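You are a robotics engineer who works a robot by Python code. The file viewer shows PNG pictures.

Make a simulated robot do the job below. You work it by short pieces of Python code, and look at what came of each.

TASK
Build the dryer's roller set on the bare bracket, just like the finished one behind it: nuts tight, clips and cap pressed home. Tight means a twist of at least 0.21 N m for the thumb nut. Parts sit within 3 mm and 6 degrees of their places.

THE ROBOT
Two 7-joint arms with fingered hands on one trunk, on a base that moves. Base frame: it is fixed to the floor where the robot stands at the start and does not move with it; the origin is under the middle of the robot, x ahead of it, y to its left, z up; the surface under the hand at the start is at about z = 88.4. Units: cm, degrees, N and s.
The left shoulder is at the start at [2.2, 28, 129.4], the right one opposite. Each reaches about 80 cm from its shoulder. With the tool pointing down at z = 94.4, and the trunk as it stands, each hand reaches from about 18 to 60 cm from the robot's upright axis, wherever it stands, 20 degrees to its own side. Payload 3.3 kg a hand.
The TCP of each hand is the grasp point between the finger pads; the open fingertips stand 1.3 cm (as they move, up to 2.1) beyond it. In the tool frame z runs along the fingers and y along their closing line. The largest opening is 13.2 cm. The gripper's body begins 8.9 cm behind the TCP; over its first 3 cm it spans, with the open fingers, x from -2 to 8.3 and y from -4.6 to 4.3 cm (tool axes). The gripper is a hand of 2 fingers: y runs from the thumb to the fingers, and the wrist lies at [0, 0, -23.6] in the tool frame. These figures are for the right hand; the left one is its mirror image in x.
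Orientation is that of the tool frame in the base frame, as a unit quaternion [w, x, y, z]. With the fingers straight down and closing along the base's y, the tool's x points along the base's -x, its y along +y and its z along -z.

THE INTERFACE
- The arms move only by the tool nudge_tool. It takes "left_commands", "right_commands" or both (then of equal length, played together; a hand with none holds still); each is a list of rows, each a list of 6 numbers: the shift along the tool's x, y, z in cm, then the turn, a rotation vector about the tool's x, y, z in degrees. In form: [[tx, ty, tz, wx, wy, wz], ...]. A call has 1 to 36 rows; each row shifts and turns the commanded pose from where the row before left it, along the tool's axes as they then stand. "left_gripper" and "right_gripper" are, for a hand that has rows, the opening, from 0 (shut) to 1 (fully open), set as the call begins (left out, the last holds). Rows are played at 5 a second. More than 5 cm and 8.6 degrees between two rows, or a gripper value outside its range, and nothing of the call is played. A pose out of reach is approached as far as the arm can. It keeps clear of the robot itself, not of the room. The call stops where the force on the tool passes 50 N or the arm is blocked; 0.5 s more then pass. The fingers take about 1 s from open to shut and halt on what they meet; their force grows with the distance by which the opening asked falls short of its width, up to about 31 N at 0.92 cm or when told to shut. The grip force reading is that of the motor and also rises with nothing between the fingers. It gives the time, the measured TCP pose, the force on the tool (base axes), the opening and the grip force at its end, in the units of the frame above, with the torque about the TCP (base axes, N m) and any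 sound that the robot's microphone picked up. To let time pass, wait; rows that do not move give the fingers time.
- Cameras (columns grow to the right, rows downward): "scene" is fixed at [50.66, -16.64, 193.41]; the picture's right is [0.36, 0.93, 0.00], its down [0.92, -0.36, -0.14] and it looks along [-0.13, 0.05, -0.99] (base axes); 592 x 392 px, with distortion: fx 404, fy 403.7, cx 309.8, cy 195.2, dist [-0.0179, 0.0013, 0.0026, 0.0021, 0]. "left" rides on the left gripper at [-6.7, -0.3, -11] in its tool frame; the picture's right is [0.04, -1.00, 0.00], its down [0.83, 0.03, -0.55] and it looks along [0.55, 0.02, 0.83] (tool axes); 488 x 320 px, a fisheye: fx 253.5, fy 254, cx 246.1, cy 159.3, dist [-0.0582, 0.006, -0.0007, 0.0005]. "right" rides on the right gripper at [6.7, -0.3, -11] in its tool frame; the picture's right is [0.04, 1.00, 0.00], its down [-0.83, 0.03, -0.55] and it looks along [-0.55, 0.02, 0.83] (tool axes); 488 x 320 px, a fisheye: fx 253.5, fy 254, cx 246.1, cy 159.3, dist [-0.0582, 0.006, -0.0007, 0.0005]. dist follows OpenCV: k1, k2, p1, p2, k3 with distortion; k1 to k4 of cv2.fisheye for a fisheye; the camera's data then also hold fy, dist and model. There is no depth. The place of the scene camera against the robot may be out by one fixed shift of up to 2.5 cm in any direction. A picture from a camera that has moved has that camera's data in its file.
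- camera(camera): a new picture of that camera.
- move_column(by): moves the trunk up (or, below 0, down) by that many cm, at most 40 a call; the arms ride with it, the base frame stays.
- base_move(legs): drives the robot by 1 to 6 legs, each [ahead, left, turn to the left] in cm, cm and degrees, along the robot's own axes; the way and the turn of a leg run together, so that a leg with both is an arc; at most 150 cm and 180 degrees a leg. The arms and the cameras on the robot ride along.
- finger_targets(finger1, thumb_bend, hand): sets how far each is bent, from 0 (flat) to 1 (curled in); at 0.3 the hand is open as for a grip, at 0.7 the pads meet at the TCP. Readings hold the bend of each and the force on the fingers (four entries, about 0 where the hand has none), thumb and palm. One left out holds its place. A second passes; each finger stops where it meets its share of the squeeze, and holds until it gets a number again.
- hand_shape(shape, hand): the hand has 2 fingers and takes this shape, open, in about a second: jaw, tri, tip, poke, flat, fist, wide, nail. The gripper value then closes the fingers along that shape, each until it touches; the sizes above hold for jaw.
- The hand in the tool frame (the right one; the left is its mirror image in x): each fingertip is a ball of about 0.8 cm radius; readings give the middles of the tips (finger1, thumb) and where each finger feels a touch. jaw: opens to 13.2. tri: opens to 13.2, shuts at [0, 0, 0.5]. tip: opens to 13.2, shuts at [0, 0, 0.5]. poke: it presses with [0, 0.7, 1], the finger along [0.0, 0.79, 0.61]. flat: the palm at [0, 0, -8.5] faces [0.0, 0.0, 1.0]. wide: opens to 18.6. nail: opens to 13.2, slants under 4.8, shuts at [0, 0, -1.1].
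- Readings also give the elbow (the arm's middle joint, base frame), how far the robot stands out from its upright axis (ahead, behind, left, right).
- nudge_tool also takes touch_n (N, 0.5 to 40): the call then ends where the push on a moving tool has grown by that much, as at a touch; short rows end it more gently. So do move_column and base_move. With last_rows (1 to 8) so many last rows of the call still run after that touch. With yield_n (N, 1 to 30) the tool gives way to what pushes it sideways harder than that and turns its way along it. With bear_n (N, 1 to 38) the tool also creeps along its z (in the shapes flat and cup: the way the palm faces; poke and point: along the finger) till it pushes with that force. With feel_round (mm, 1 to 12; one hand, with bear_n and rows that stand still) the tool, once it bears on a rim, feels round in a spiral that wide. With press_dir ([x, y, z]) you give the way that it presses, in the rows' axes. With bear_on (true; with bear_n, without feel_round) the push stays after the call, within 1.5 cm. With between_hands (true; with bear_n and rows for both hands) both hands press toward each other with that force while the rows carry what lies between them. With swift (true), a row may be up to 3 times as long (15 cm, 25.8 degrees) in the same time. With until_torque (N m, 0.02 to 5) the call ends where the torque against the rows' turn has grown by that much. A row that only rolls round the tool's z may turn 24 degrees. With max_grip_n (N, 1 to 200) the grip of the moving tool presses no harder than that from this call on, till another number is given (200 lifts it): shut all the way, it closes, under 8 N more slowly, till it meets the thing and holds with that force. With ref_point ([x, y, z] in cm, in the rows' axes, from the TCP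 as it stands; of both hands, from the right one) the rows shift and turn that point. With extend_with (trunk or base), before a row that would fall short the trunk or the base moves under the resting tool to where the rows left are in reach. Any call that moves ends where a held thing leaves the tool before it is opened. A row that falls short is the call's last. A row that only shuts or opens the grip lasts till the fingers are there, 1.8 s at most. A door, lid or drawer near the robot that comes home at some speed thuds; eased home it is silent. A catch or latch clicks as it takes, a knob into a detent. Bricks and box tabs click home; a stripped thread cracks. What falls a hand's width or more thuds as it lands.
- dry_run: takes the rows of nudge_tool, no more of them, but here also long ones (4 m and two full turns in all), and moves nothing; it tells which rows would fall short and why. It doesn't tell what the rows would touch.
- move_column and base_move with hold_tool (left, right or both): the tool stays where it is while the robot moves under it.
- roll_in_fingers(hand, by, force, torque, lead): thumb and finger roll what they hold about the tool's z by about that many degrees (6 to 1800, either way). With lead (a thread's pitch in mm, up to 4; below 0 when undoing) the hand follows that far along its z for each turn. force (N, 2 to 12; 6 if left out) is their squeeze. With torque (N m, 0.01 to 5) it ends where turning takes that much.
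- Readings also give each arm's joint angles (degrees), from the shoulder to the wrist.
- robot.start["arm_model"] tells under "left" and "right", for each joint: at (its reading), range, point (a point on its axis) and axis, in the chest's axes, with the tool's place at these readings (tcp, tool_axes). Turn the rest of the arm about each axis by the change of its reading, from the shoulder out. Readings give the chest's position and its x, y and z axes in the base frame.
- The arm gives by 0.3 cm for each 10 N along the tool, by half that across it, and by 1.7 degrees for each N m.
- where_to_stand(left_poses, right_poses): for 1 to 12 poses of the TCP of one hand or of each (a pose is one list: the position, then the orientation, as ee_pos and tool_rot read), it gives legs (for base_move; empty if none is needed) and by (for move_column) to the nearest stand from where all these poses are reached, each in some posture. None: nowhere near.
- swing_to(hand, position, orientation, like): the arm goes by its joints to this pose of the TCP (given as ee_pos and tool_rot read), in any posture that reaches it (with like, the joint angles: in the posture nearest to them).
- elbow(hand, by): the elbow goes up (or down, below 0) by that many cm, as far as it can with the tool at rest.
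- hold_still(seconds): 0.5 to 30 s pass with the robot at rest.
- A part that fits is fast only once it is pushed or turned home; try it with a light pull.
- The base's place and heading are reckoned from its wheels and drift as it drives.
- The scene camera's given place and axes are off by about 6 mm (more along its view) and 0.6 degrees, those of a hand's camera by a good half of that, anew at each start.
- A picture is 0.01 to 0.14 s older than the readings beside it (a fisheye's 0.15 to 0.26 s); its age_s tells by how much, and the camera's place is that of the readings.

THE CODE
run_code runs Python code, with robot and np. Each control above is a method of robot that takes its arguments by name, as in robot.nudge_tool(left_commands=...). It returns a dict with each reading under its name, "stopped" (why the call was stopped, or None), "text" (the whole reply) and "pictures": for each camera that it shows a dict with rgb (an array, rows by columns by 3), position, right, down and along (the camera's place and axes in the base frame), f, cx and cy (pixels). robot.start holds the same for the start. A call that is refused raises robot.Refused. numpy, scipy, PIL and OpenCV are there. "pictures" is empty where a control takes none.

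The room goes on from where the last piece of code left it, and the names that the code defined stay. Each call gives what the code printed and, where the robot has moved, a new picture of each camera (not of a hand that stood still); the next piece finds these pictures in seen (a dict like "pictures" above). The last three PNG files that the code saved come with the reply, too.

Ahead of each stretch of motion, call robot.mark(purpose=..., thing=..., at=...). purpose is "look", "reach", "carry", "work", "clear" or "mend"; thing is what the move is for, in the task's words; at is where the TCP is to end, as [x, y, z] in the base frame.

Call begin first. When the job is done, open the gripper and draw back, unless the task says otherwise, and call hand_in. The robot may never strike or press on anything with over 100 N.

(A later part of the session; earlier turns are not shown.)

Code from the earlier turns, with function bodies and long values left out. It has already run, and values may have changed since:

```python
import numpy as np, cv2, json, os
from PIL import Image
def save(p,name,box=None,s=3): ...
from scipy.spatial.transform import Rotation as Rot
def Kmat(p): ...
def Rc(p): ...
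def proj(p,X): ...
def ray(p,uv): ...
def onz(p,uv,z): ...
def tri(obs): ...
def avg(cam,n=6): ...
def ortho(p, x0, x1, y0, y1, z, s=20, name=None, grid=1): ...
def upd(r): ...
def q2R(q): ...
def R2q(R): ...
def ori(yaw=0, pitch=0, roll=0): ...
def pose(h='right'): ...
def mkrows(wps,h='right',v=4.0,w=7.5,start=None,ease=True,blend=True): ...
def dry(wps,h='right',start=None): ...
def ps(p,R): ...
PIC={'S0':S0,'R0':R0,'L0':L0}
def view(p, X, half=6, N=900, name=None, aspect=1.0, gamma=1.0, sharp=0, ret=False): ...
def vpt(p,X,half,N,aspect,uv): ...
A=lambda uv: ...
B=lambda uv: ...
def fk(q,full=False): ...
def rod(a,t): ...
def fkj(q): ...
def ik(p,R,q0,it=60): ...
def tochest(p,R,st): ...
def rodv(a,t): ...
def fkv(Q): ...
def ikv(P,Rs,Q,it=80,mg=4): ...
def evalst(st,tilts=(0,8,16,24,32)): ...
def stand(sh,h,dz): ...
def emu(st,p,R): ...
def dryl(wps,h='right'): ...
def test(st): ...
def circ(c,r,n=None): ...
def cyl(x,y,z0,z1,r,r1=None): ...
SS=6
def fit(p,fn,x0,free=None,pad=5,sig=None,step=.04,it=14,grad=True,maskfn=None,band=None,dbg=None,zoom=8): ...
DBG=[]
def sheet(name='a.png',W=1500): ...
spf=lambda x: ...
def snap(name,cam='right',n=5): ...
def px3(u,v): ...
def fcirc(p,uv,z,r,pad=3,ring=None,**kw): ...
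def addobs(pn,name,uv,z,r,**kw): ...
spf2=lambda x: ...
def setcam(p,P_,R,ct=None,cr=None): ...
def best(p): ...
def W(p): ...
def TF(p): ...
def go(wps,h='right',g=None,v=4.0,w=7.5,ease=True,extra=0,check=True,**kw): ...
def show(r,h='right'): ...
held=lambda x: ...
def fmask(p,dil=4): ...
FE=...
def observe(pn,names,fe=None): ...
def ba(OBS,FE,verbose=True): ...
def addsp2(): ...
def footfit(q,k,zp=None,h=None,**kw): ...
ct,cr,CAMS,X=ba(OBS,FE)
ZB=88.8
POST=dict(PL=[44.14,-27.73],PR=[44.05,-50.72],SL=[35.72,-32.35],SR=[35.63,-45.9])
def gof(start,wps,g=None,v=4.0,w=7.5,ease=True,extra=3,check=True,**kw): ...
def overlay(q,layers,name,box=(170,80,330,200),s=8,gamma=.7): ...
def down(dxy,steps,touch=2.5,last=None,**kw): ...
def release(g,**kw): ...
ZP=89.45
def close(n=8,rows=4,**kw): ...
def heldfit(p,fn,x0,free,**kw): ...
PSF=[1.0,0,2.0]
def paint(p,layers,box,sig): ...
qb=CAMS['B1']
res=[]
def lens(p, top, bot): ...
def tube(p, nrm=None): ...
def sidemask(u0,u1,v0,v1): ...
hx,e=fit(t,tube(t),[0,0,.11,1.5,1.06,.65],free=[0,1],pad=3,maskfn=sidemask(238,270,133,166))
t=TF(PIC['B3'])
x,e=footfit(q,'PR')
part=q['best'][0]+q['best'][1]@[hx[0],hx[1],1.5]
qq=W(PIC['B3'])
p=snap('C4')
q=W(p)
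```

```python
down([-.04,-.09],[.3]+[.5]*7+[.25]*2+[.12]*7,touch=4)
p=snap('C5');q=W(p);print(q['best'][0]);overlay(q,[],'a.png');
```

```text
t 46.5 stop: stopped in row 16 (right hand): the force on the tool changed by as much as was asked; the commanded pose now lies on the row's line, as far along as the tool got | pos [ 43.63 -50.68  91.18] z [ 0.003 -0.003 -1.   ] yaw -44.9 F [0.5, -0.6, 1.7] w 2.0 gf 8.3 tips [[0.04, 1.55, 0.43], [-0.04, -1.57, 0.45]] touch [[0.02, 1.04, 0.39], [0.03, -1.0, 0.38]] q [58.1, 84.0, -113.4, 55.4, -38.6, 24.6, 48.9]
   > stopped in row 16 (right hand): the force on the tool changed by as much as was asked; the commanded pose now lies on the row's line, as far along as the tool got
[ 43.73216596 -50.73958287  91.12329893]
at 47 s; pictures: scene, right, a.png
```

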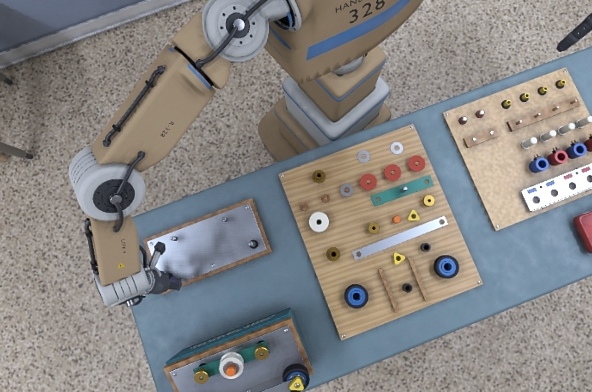

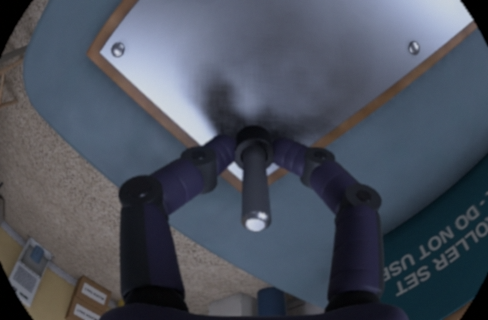

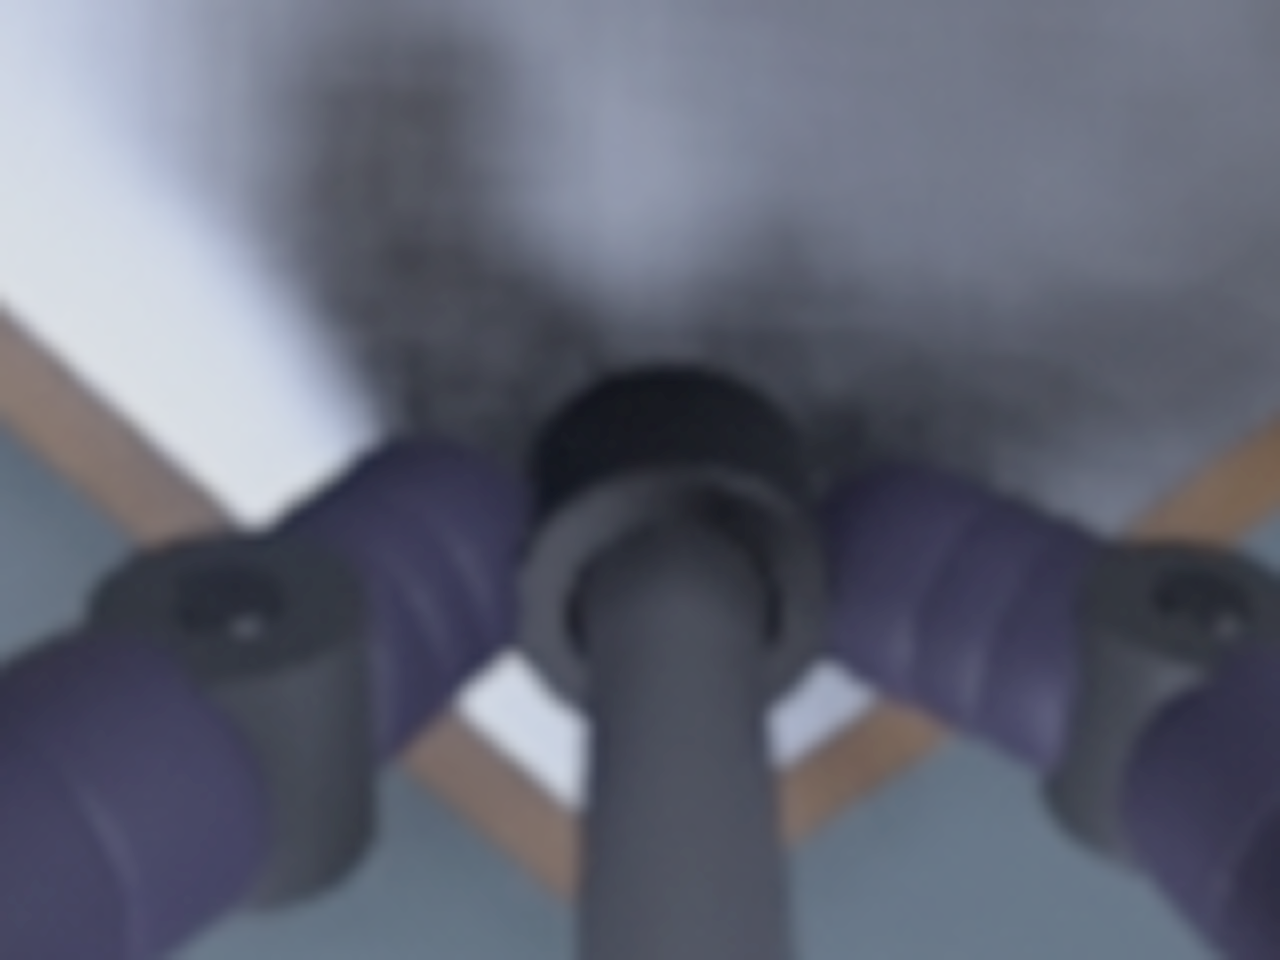

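```python
POST['PR']=[43.9,-50.72];POST['PL']=[44.2,-27.77]
def tcp_at(c,R,z=.47): return np.array(c,float)-R@np.array([0,0,z])
P_,R=q['best'];up=[(np.r_[P_[:2],99],R),([50,-25,100],ori(-10,5))]
for k,st,opts in[('sp3','SR',[(30,6),(30,9),(30,12)]),('sp4','SL',[(42,14),(42,17),(42,20),(20,14)])]:
    for yw,t in opts:
        R2=ori(yw,t);c=FE[k][:2]
        print(k,yw,t,dryl(up+[(tcp_at([*c,93],R2),R2),(tcp_at([*c,89.8],R2),R2),(tcp_at([*c,96],R2),R2),([48,-15,99],R2),(tcp_at([*POST[st],98.5],R2),R2),(tcp_at([*POST[st],90.4],R2),R2)])[:200])
a=ortho(CAMS['A1'],58,75,-4,20,89.6,40,None,2);b=ortho(CAMS['A2b'],58,75,-4,20,89.6,40,None,2)
Image.fromarray(np.vstack([a,b])).save('a.png')
```

```text
sp3 30 6 every row is in reach
sp3 30 9 every row is in reach
sp3 30 12 every row is in reach
sp4 42 14 every row is in reach
sp4 42 17 every row is in reach
sp4 42 20 every row is in reach
sp4 20 14 every row is in reach
at 47 s; pictures: scene, a.png
```

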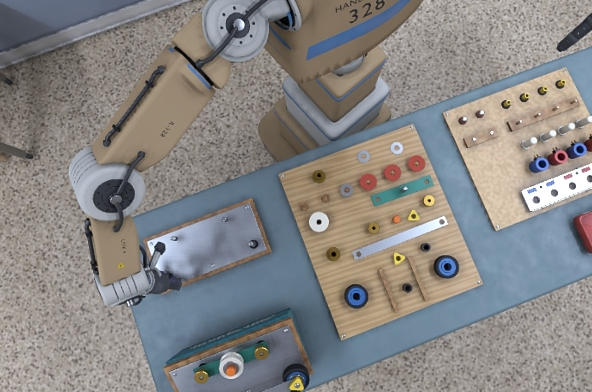

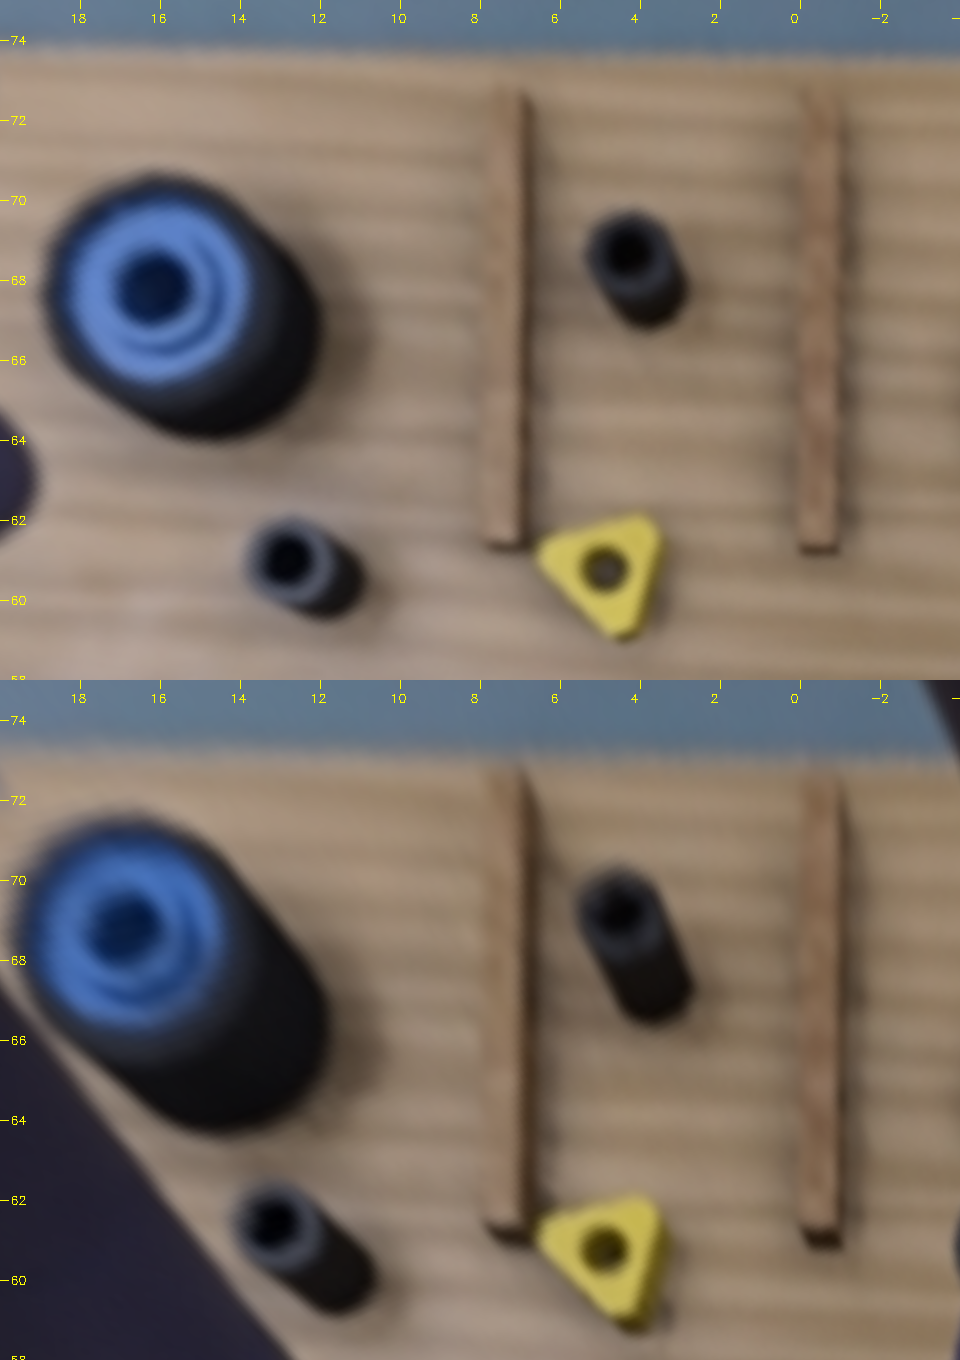

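```python
def leave(g,thing,nxt,at,wps,zup=98.5,**kw):
    P_,R=W(PIC[LAST])['best']
    robot.mark(purpose='clear',thing=thing,at=[float(P_[0]),float(P_[1]),zup]);release(g)
    robot.mark(purpose='reach',thing=nxt,at=[float(v) for v in at])
    return gof((P_,R),[(np.r_[P_[:2],zup],R)]+wps,**kw)
_snap=snap
def snap(name,cam='right',n=5):
    global LAST
    p=_snap(name,cam,n)
    if cam=='right': LAST=name
    return p
LAST='C5';R2=ori(30,9);c=FE['sp3'][:2]
leave(.26,'spacer','spacer',tcp_at([*c,89.85],R2),[([49,-30,100],ori(-15,3)),(tcp_at([c[0]-2,c[1]-5,96],R2),R2),(tcp_at([*c,92.8],R2),R2)])
p=snap('D1');q=W(p)
x,e=fit(q,spf2,[*c,1.5,1.06,.65],pad=3,it=21,maskfn=fmask);print(x,e,q['best'][0]);sheet('a.png')
```

```text
t 47.9 stop: None | pos [ 43.59 -50.68  91.19] z [ 0.003 -0.003 -1.   ] yaw -44.9 F [0.39, -0.34, 0.61] w 3.36 gf 0.0 tips [[0.0, 2.49, 0.5], [-0.05, -2.55, 0.43]] touch [[0.25, 2.39, 1.51], None] q [58.1, 84.1, -113.4, 55.4, -38.5, 24.7, 49.0]
t 52.7 stop: None | pos [61.13 12.67 93.38] z [ 0.134  0.079 -0.988] yaw 29.8 F [0.51, -0.11, -0.02] w 3.3 gf 0.1 tips [[-0.04, 2.48, 0.6], [-0.05, -2.55, 0.43]] touch None q [76.4, 2.0, -105.3, 32.1, -61.5, 2.1, 23.6]
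[60.859 12.456  1.508  1.062  0.658] 8.5 [61.1771     12.66528302 93.36586328]
at 53 s; pictures: scene, right, a.png
```

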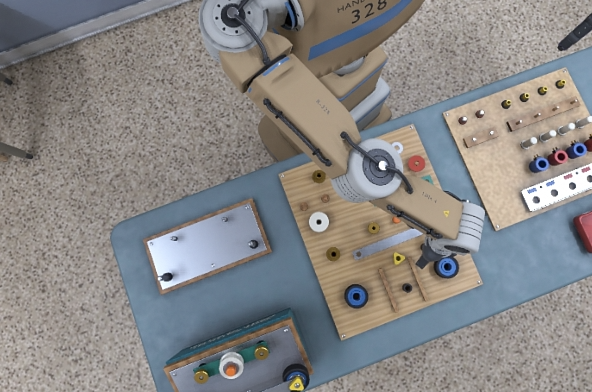

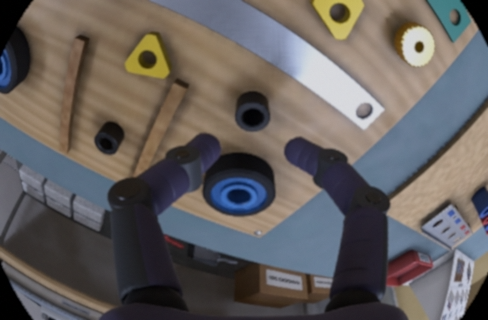

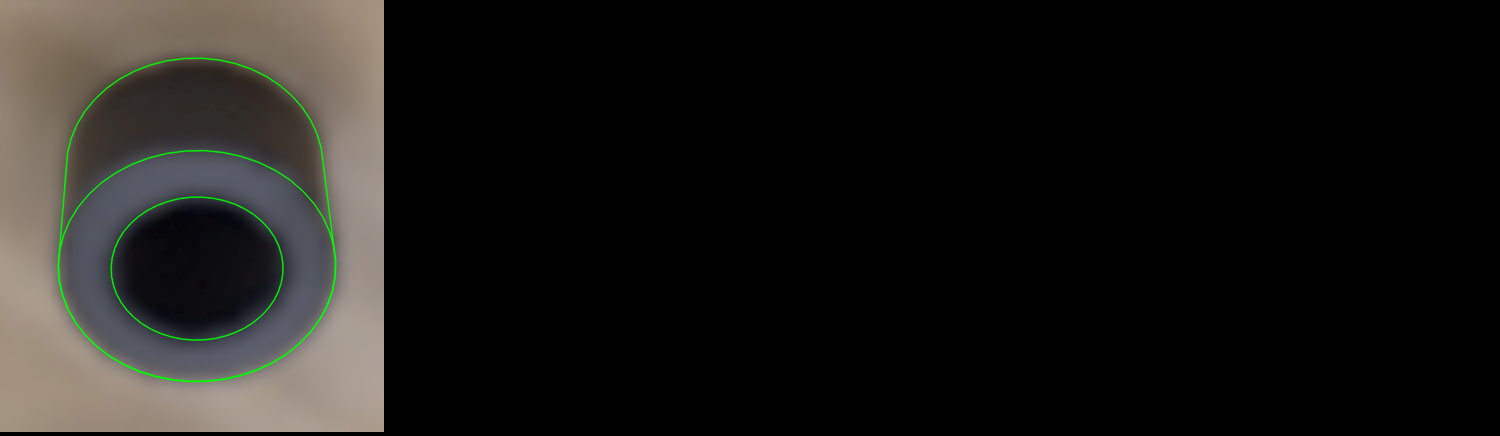

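```python
def tubeW(p,h,r,rb):
    def fn(x):
        L=[cyl(x[0],x[1],x[2],x[2]+h,r),circ((x[0],x[1],x[2]+h),r),circ((x[0],x[1],x[2]+h),rb)]
        l=lens(p,L[2],circ(x[:3],rb));L.append(l if len(l)>2 else L[2][:3]*.001+L[2].mean(0)*.999);return L
    return fn
def grasp(q,c,zc,R2,n=8,v=1.5,z=.47):
    gof(q['best'],[(tcp_at([c[0],c[1],zc],R2,z),R2)],v=v,extra=0);return close(n)
def inhand(q,X):
    P_,R=q['best'];return R.T@(np.array(X,float)-P_)
def outhand(q,l):
    P_,R=q['best'];return P_+R@l
grasp(q,x,89.85,R2)
p=snap('D2');q=W(p);hx,e=fit(q,tubeW(q,1.5,1.06,.67),[x[0],x[1],ZB],free=[0,1],pad=3,maskfn=sidemask(238,270,133,166));HL=inhand(q,hx);print(hx,e,HL)
robot.mark(purpose='carry',thing='spacer',at=[35.6,-45.9,91])
P_,R=q['best'];R3=Rot.from_euler('z',-30,degrees=True).as_matrix()@R
gof((P_,R),[(P_+[0,0,3.5],R),([52,-5,99],R),([37,-30,99.5],R3),(np.r_[POST['SR'],95.5]-R3@HL+[0,2,0],R3),(np.r_[POST['SR'],93.6]-R3@HL,R3)])
p=snap('D3');q=W(p);x,e=footfit(q,'SR');print(x,e)
hx,e=fit(q,tubeW(q,1.5,1.06,.67),outhand(q,HL),free=[0,1],pad=3,maskfn=sidemask(238,270,133,166));print('part',hx,e,outhand(q,HL),'d',x[:2]-hx[:2]);sheet('b.png')
overlay(q,[cyl(x[0],x[1],ZP,ZP+1.8,.53),cyl(x[0],x[1],ZP+1.8,ZP+3.1,.38)],'a.png');
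```

```text
t 53.9 stop: None | pos [60.69 12.4  90.36] z [ 0.138  0.078 -0.987] yaw 29.8 F [-0.4, -0.3, 1.2] w 3.33 gf 0.1 tips [[-0.08, 2.58, 0.55], [-0.05, -2.55, 0.43]] touch [[0.58, 2.47, 1.43], None] q [72.4, -1.7, -108.7, 24.2, -57.6, 4.9, 21.5]
t 55.2 stop: None | pos [60.67 12.45 90.32] z [ 0.139  0.076 -0.987] yaw 29.8 F [0.03, -0.03, 2.4] w 1.73 gf 8.0 tips [[0.02, 1.85, 0.46], [0.02, -1.54, 0.43]] touch [[0.22, 1.29, 0.68], [0.0, -1.09, 0.45]] q [72.4, -1.6, -108.6, 24.4, -57.6, 4.7, 21.6]
[60.61  12.564 88.8  ] 10.4 [0.27189022 0.16507592 1.47146637]
t 60.0 stop: None | pos [ 35.56 -46.45  94.94] z [ 0.156  0.    -0.988] yaw 0.2 F [0.11, -0.02, -0.13] w 1.63 gf 3.9 tips [[0.03, 1.7, 0.53], [-0.03, -1.6, 0.51]] touch [[0.08, 1.29, 0.44], [-0.12, -1.05, 0.55]] q [70.7, 113.3, -120.2, 96.4, -32.4, 2.4, 2.1]
[ 35.684 -45.938   0.616] 19.4
part [ 35.511 -46.363  93.403] 10.4 [ 35.55465793 -46.29853031  93.40268497] d [0.173 0.425]
at 60 s; pictures: scene, right, b.png, a.png
```

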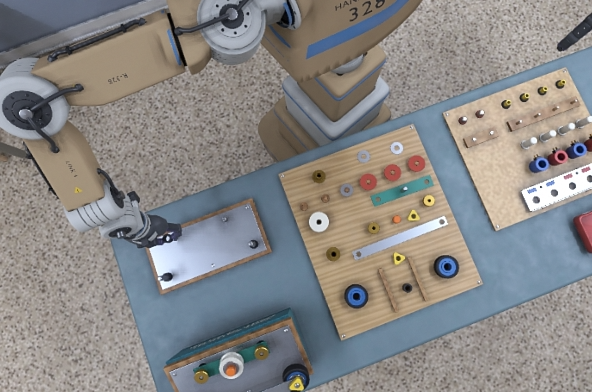

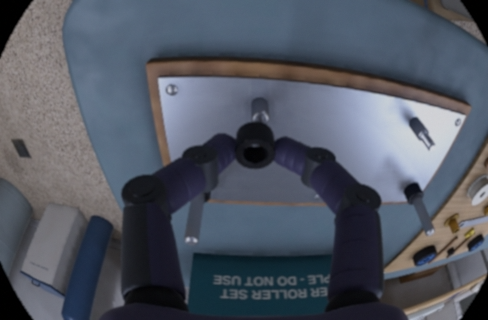

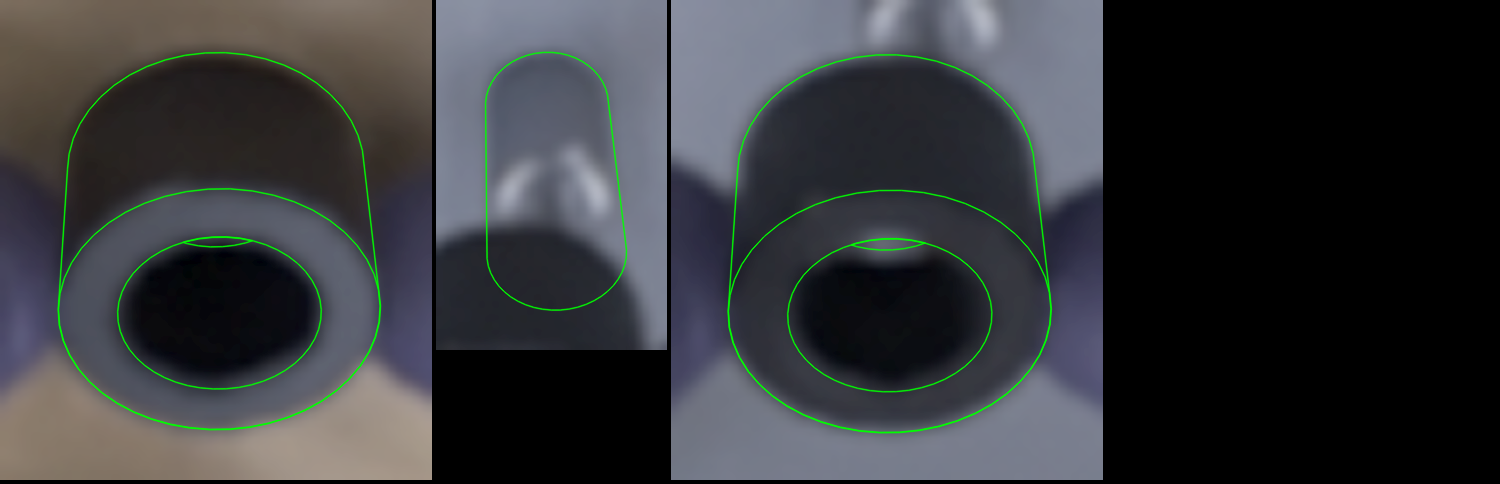

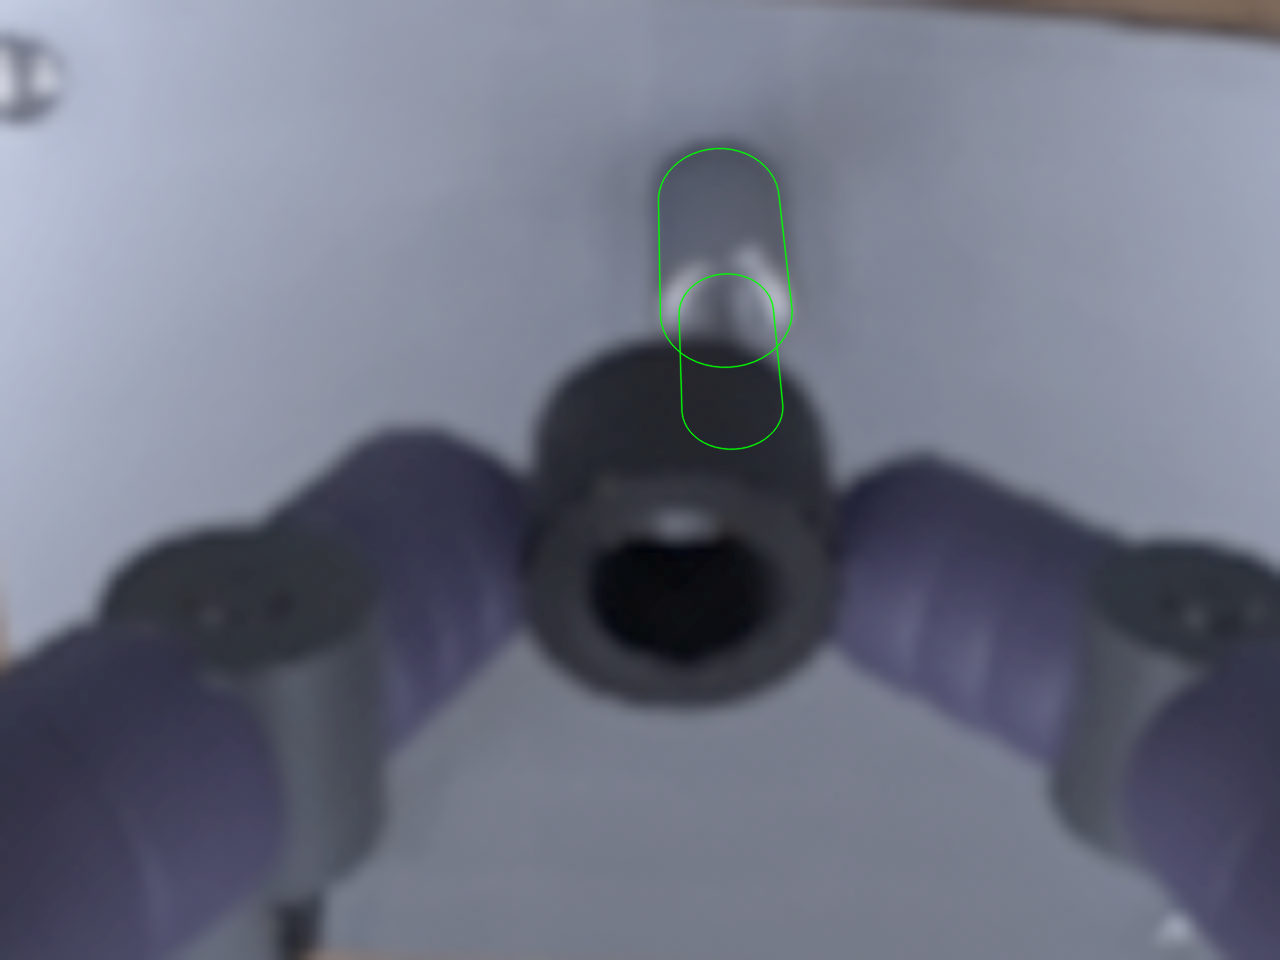

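```python
down([.15,.43],[.35,.3,.35,.4,.4,.3,.25,.25,.3,.35,.3,.15,.1],touch=3.5)
p=snap('D4');q=W(p);print(q['best'][0],outhand(q,HL));overlay(q,[],'a.png');
```

```text
t 63.4 stop: stopped in row 13 (right hand): the force on the tool changed by as much as was asked; the commanded pose now lies on the row's line, as far along as the tool got | pos [ 35.66 -46.11  91.06] z [ 0.156 -0.    -0.988] yaw -0.1 F [-1.9, 0.0, -0.1] w 1.74 gf 8.3 tips [[0.03, 1.7, 0.53], [0.0, -1.53, 0.43]] touch [[0.09, 1.25, 0.48], [0.01, -0.87, 0.37]] q [74.9, 107.1, -132.7, 91.9, -23.7, 2.0, 4.9]
   > stopped in row 13 (right hand): the force on the tool changed by as much as was asked; the commanded pose now lies on the row's line, as far along as the tool got
[ 35.65047834 -46.12391459  91.06333831] [ 35.60847154 -45.95799711  89.56764635]
at 63 s; pictures: scene, right, a.png
```

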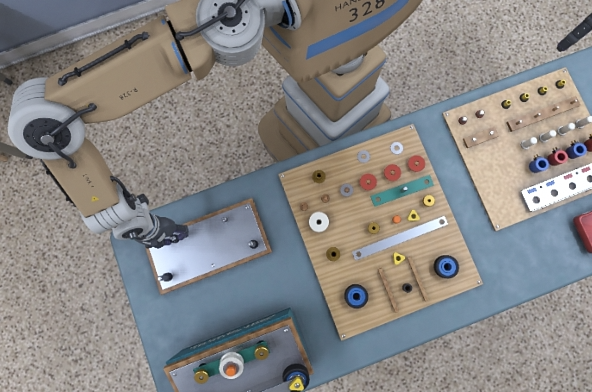

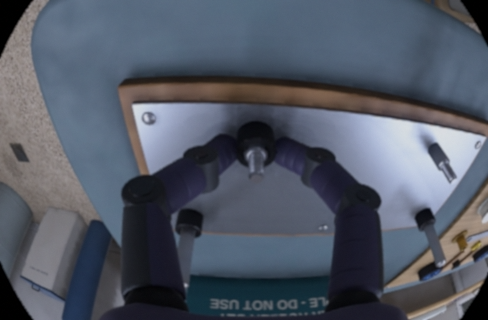

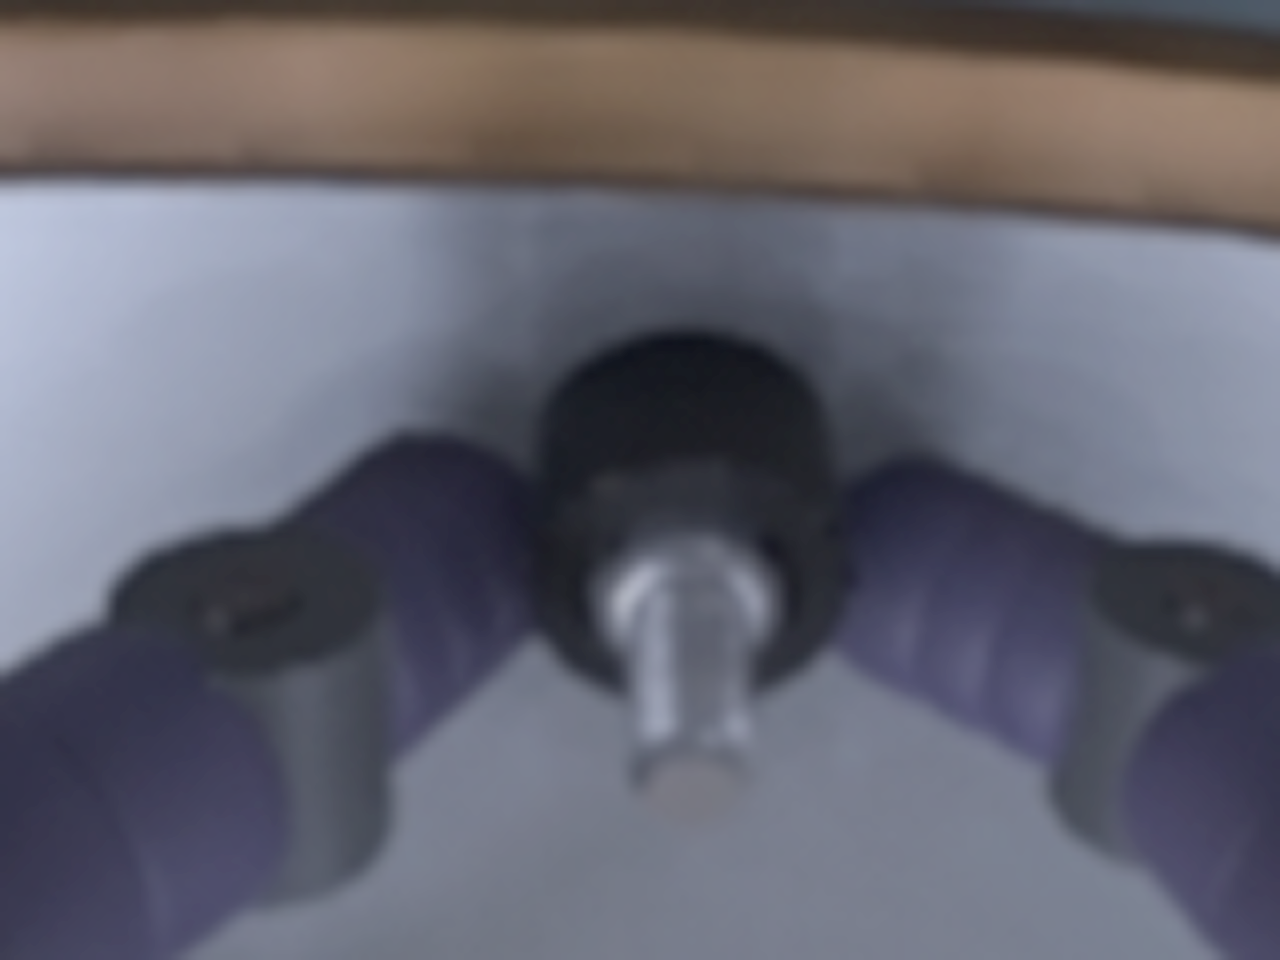

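```python
POST['SR']=[35.55,-45.93]
R2=ori(42,16);c=FE['sp4'][:2]
leave(.25,'spacer','spacer',tcp_at([*c,89.95],R2),[([42,-30,99.5],ori(10,10)),(tcp_at([c[0]-4,c[1]-4,96],R2),R2),(tcp_at([*c,92.8],R2),R2)],zup=96)
p=snap('E1');q=W(p)
x,e=fit(q,spf2,[*c,1.5,1.06,.65],pad=3,it=21,maskfn=fmask);print(x,e,q['best'][0]);sheet('a.png')
```

```text
t 64.5 stop: None | pos [ 35.71 -46.04  91.15] z [ 0.156 -0.    -0.988] yaw -0.1 F [-0.72, -0.31, 0.03] w 3.29 gf 0.1 tips [[0.05, 2.53, 0.56], [0.04, -2.5, 0.47]] touch None q [74.9, 107.1, -132.6, 92.1, -23.8, 1.9, 4.9]
t 69.3 stop: None | pos [68.58  4.31 93.32] z [ 0.206  0.186 -0.961] yaw 42.1 F [0.36, 0.17, 0.02] w 3.32 gf 0.0 tips [[0.05, 2.53, 0.56], [0.04, -2.5, 0.47]] touch None q [74.6, 13.5, -104.8, 26.5, -51.5, 10.1, -2.9]
[68.255  4.042  1.557  1.027  0.646] 13.2 [68.59680571  4.32061893 93.33399569]
at 69 s; pictures: scene, right, a.png
```

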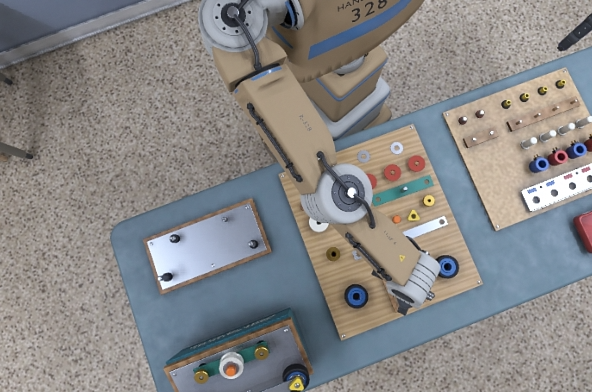

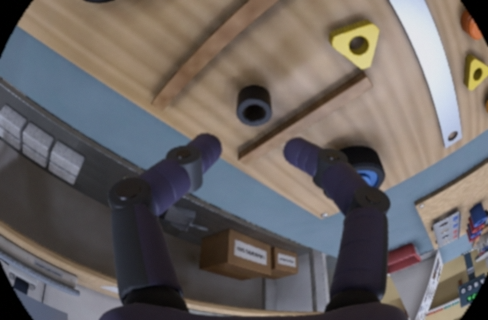

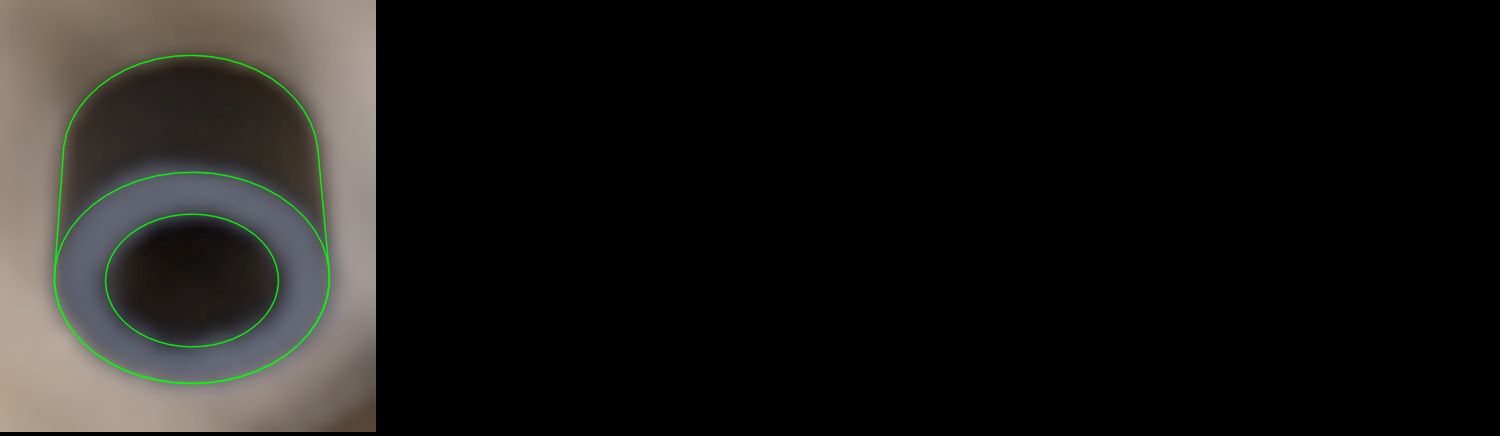

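```python
grasp(q,x,89.97,R2)
p=snap('E2');q=W(p);hx,e=fit(q,tubeW(q,1.5,1.06,.67),[x[0],x[1],ZB],free=[0,1],pad=3,maskfn=sidemask(238,270,133,166));HL=inhand(q,hx);print(hx,e,HL)
robot.mark(purpose='carry',thing='spacer',at=[35.7,-32.3,91])
P_,R=q['best'];R3=R
gof((P_,R),[(P_+[0,0,3.5],R),([52,-8,97.5],R),([37,-24,97.5],R3),(np.r_[POST['SL'],95.0]-R3@HL+[0,1.5,0],R3),(np.r_[POST['SL'],93.6]-R3@HL+[.15,.3,.1],R3)])
p=snap('E3');q=W(p);x,e=footfit(q,'SL');print(x,e)
hx,e=fit(q,tubeW(q,1.5,1.06,.67),outhand(q,HL),free=[0,1],pad=3,maskfn=sidemask(238,270,133,166));print('part',hx,e,outhand(q,HL),'d',x[:2]-hx[:2]);sheet('b.png')
overlay(q,[cyl(x[0],x[1],ZP,ZP+1.8,.53),cyl(x[0],x[1],ZP+1.8,ZP+3.1,.38)],'a.png');
```

```text
t 70.6 stop: None | pos [68.21  4.03 90.35] z [ 0.205  0.184 -0.961] yaw 41.8 F [0.3, 0.1, 0.5] w 3.28 gf 0.1 tips [[0.05, 2.53, 0.56], [0.04, -2.5, 0.47]] touch None q [70.8, 8.6, -113.9, 17.2, -45.4, 18.6, 0.7]
t 72.6 stop: None | pos [68.25  4.02 90.35] z [ 0.205  0.184 -0.961] yaw 41.8 F [0.07, -0.23, 0.89] w 1.75 gf 3.8 tips [[-0.02, 1.8, 0.55], [0.0, -1.59, 0.5]] touch [[0.1, 1.21, 0.5], [-0.08, -1.06, 0.61]] q [70.8, 8.8, -113.3, 17.6, -45.7, 18.1, 0.4]
[68.289  4.225 88.8  ] 13.9 [0.21216533 0.09759205 1.54682641]
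t 76.6 stop: None | pos [ 35.5  -32.57  95.23] z [ 0.208  0.183 -0.961] yaw 41.9 F [-0.22, -0.22, -0.1] w 1.82 gf 3.7 tips [[-0.02, 1.8, 0.55], [0.0, -1.59, 0.5]] touch [[0.15, 1.22, 0.52], [-0.13, -1.0, 0.48]] q [23.2, 108.0, -95.5, 118.6, -3.1, -5.0, -22.4]
[ 35.62  -32.324   0.575] 35.4
part [ 35.586 -32.403  93.756] 22.0 [ 35.62624286 -32.34768088  93.75574126] d [0.034 0.079]
at 77 s; pictures: scene, right, b.png, a.png
```

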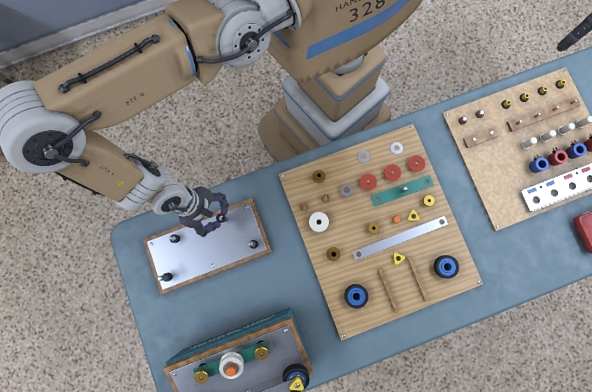

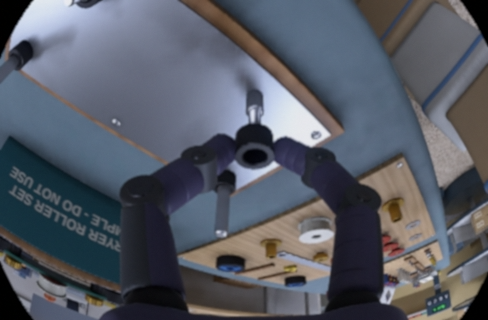

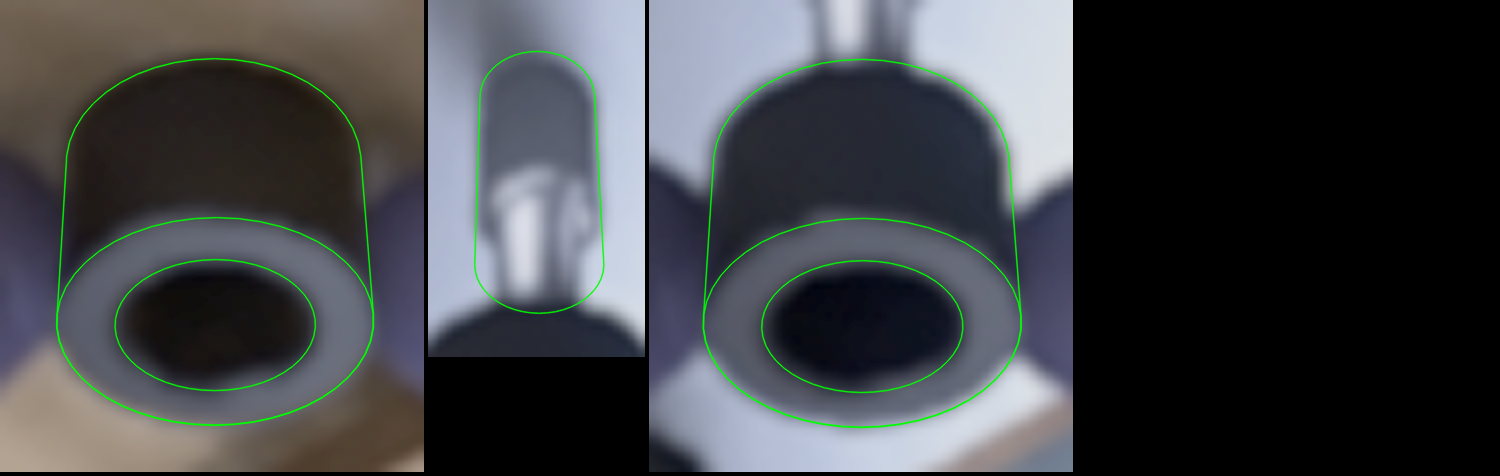

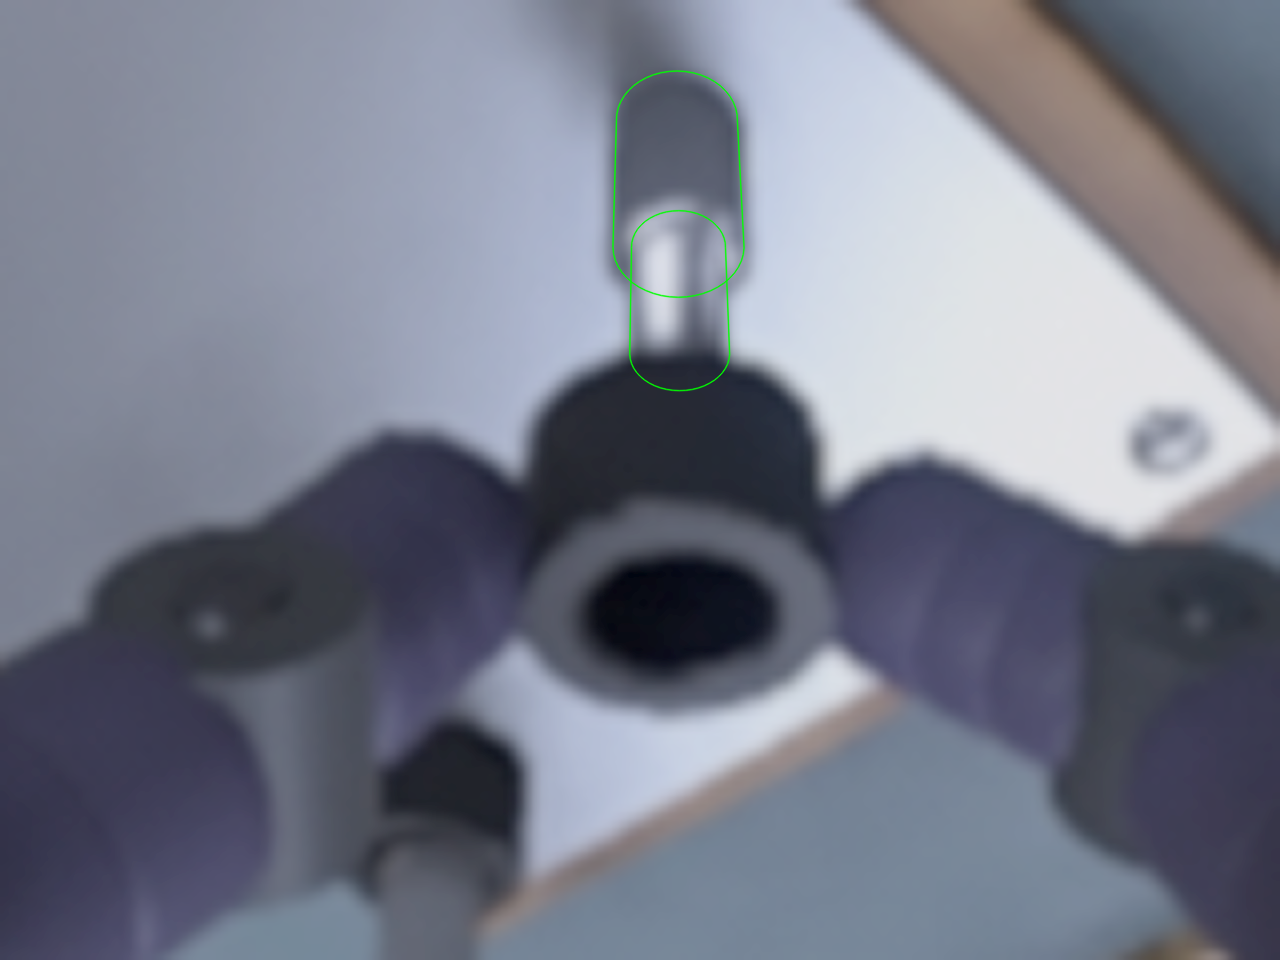

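```python
down([.01,.05],[.4,.4,.4,.4,.4,.3,.3,.3,.4,.4,.3,.15,.1],touch=3.5)
p=snap('E4');q=W(p);print(q['best'][0],outhand(q,HL));overlay(q,[],'a.png')
a=view(PIC['D1'],[40,12,89.5],8,700,None,.7,.8,1);b=view(PIC['C1'],[40,-3,89.3],6,700,None,.7,.8,1);c_=view(PIC['A4'],[40,3,89.3],6,700,None,.7,.8,1);d=view(PIC['E3'],[40,3,89.3],9,700,None,.7,.8,1)
Image.fromarray(np.vstack([np.hstack([a,b]),np.hstack([c_,d])])).save('b.png')
```

```text
t 79.9 stop: stopped in row 13 (right hand): the force on the tool changed by as much as was asked; the commanded pose now lies on the row's line, as far along as the tool got | pos [ 35.4  -32.59  91.13] z [ 0.208  0.183 -0.961] yaw 41.9 F [-1.0, 0.2, 2.2] w 1.81 gf 3.7 tips [[-0.01, 1.73, 0.57], [0.0, -1.59, 0.5]] touch [[0.2, 1.17, 0.46], [0.01, -1.06, 0.62]] q [21.8, 99.8, -98.5, 111.8, 1.5, -6.3, -23.0]
   > stopped in row 13 (right hand): the force on the tool changed by as much as was asked; the commanded pose now lies on the row's line, as far along as the tool got
[ 35.37807072 -32.54790024  91.12395386] [ 35.4821622  -32.32900383  89.57848965]
at 80 s; pictures: scene, right, a.png, b.png
```

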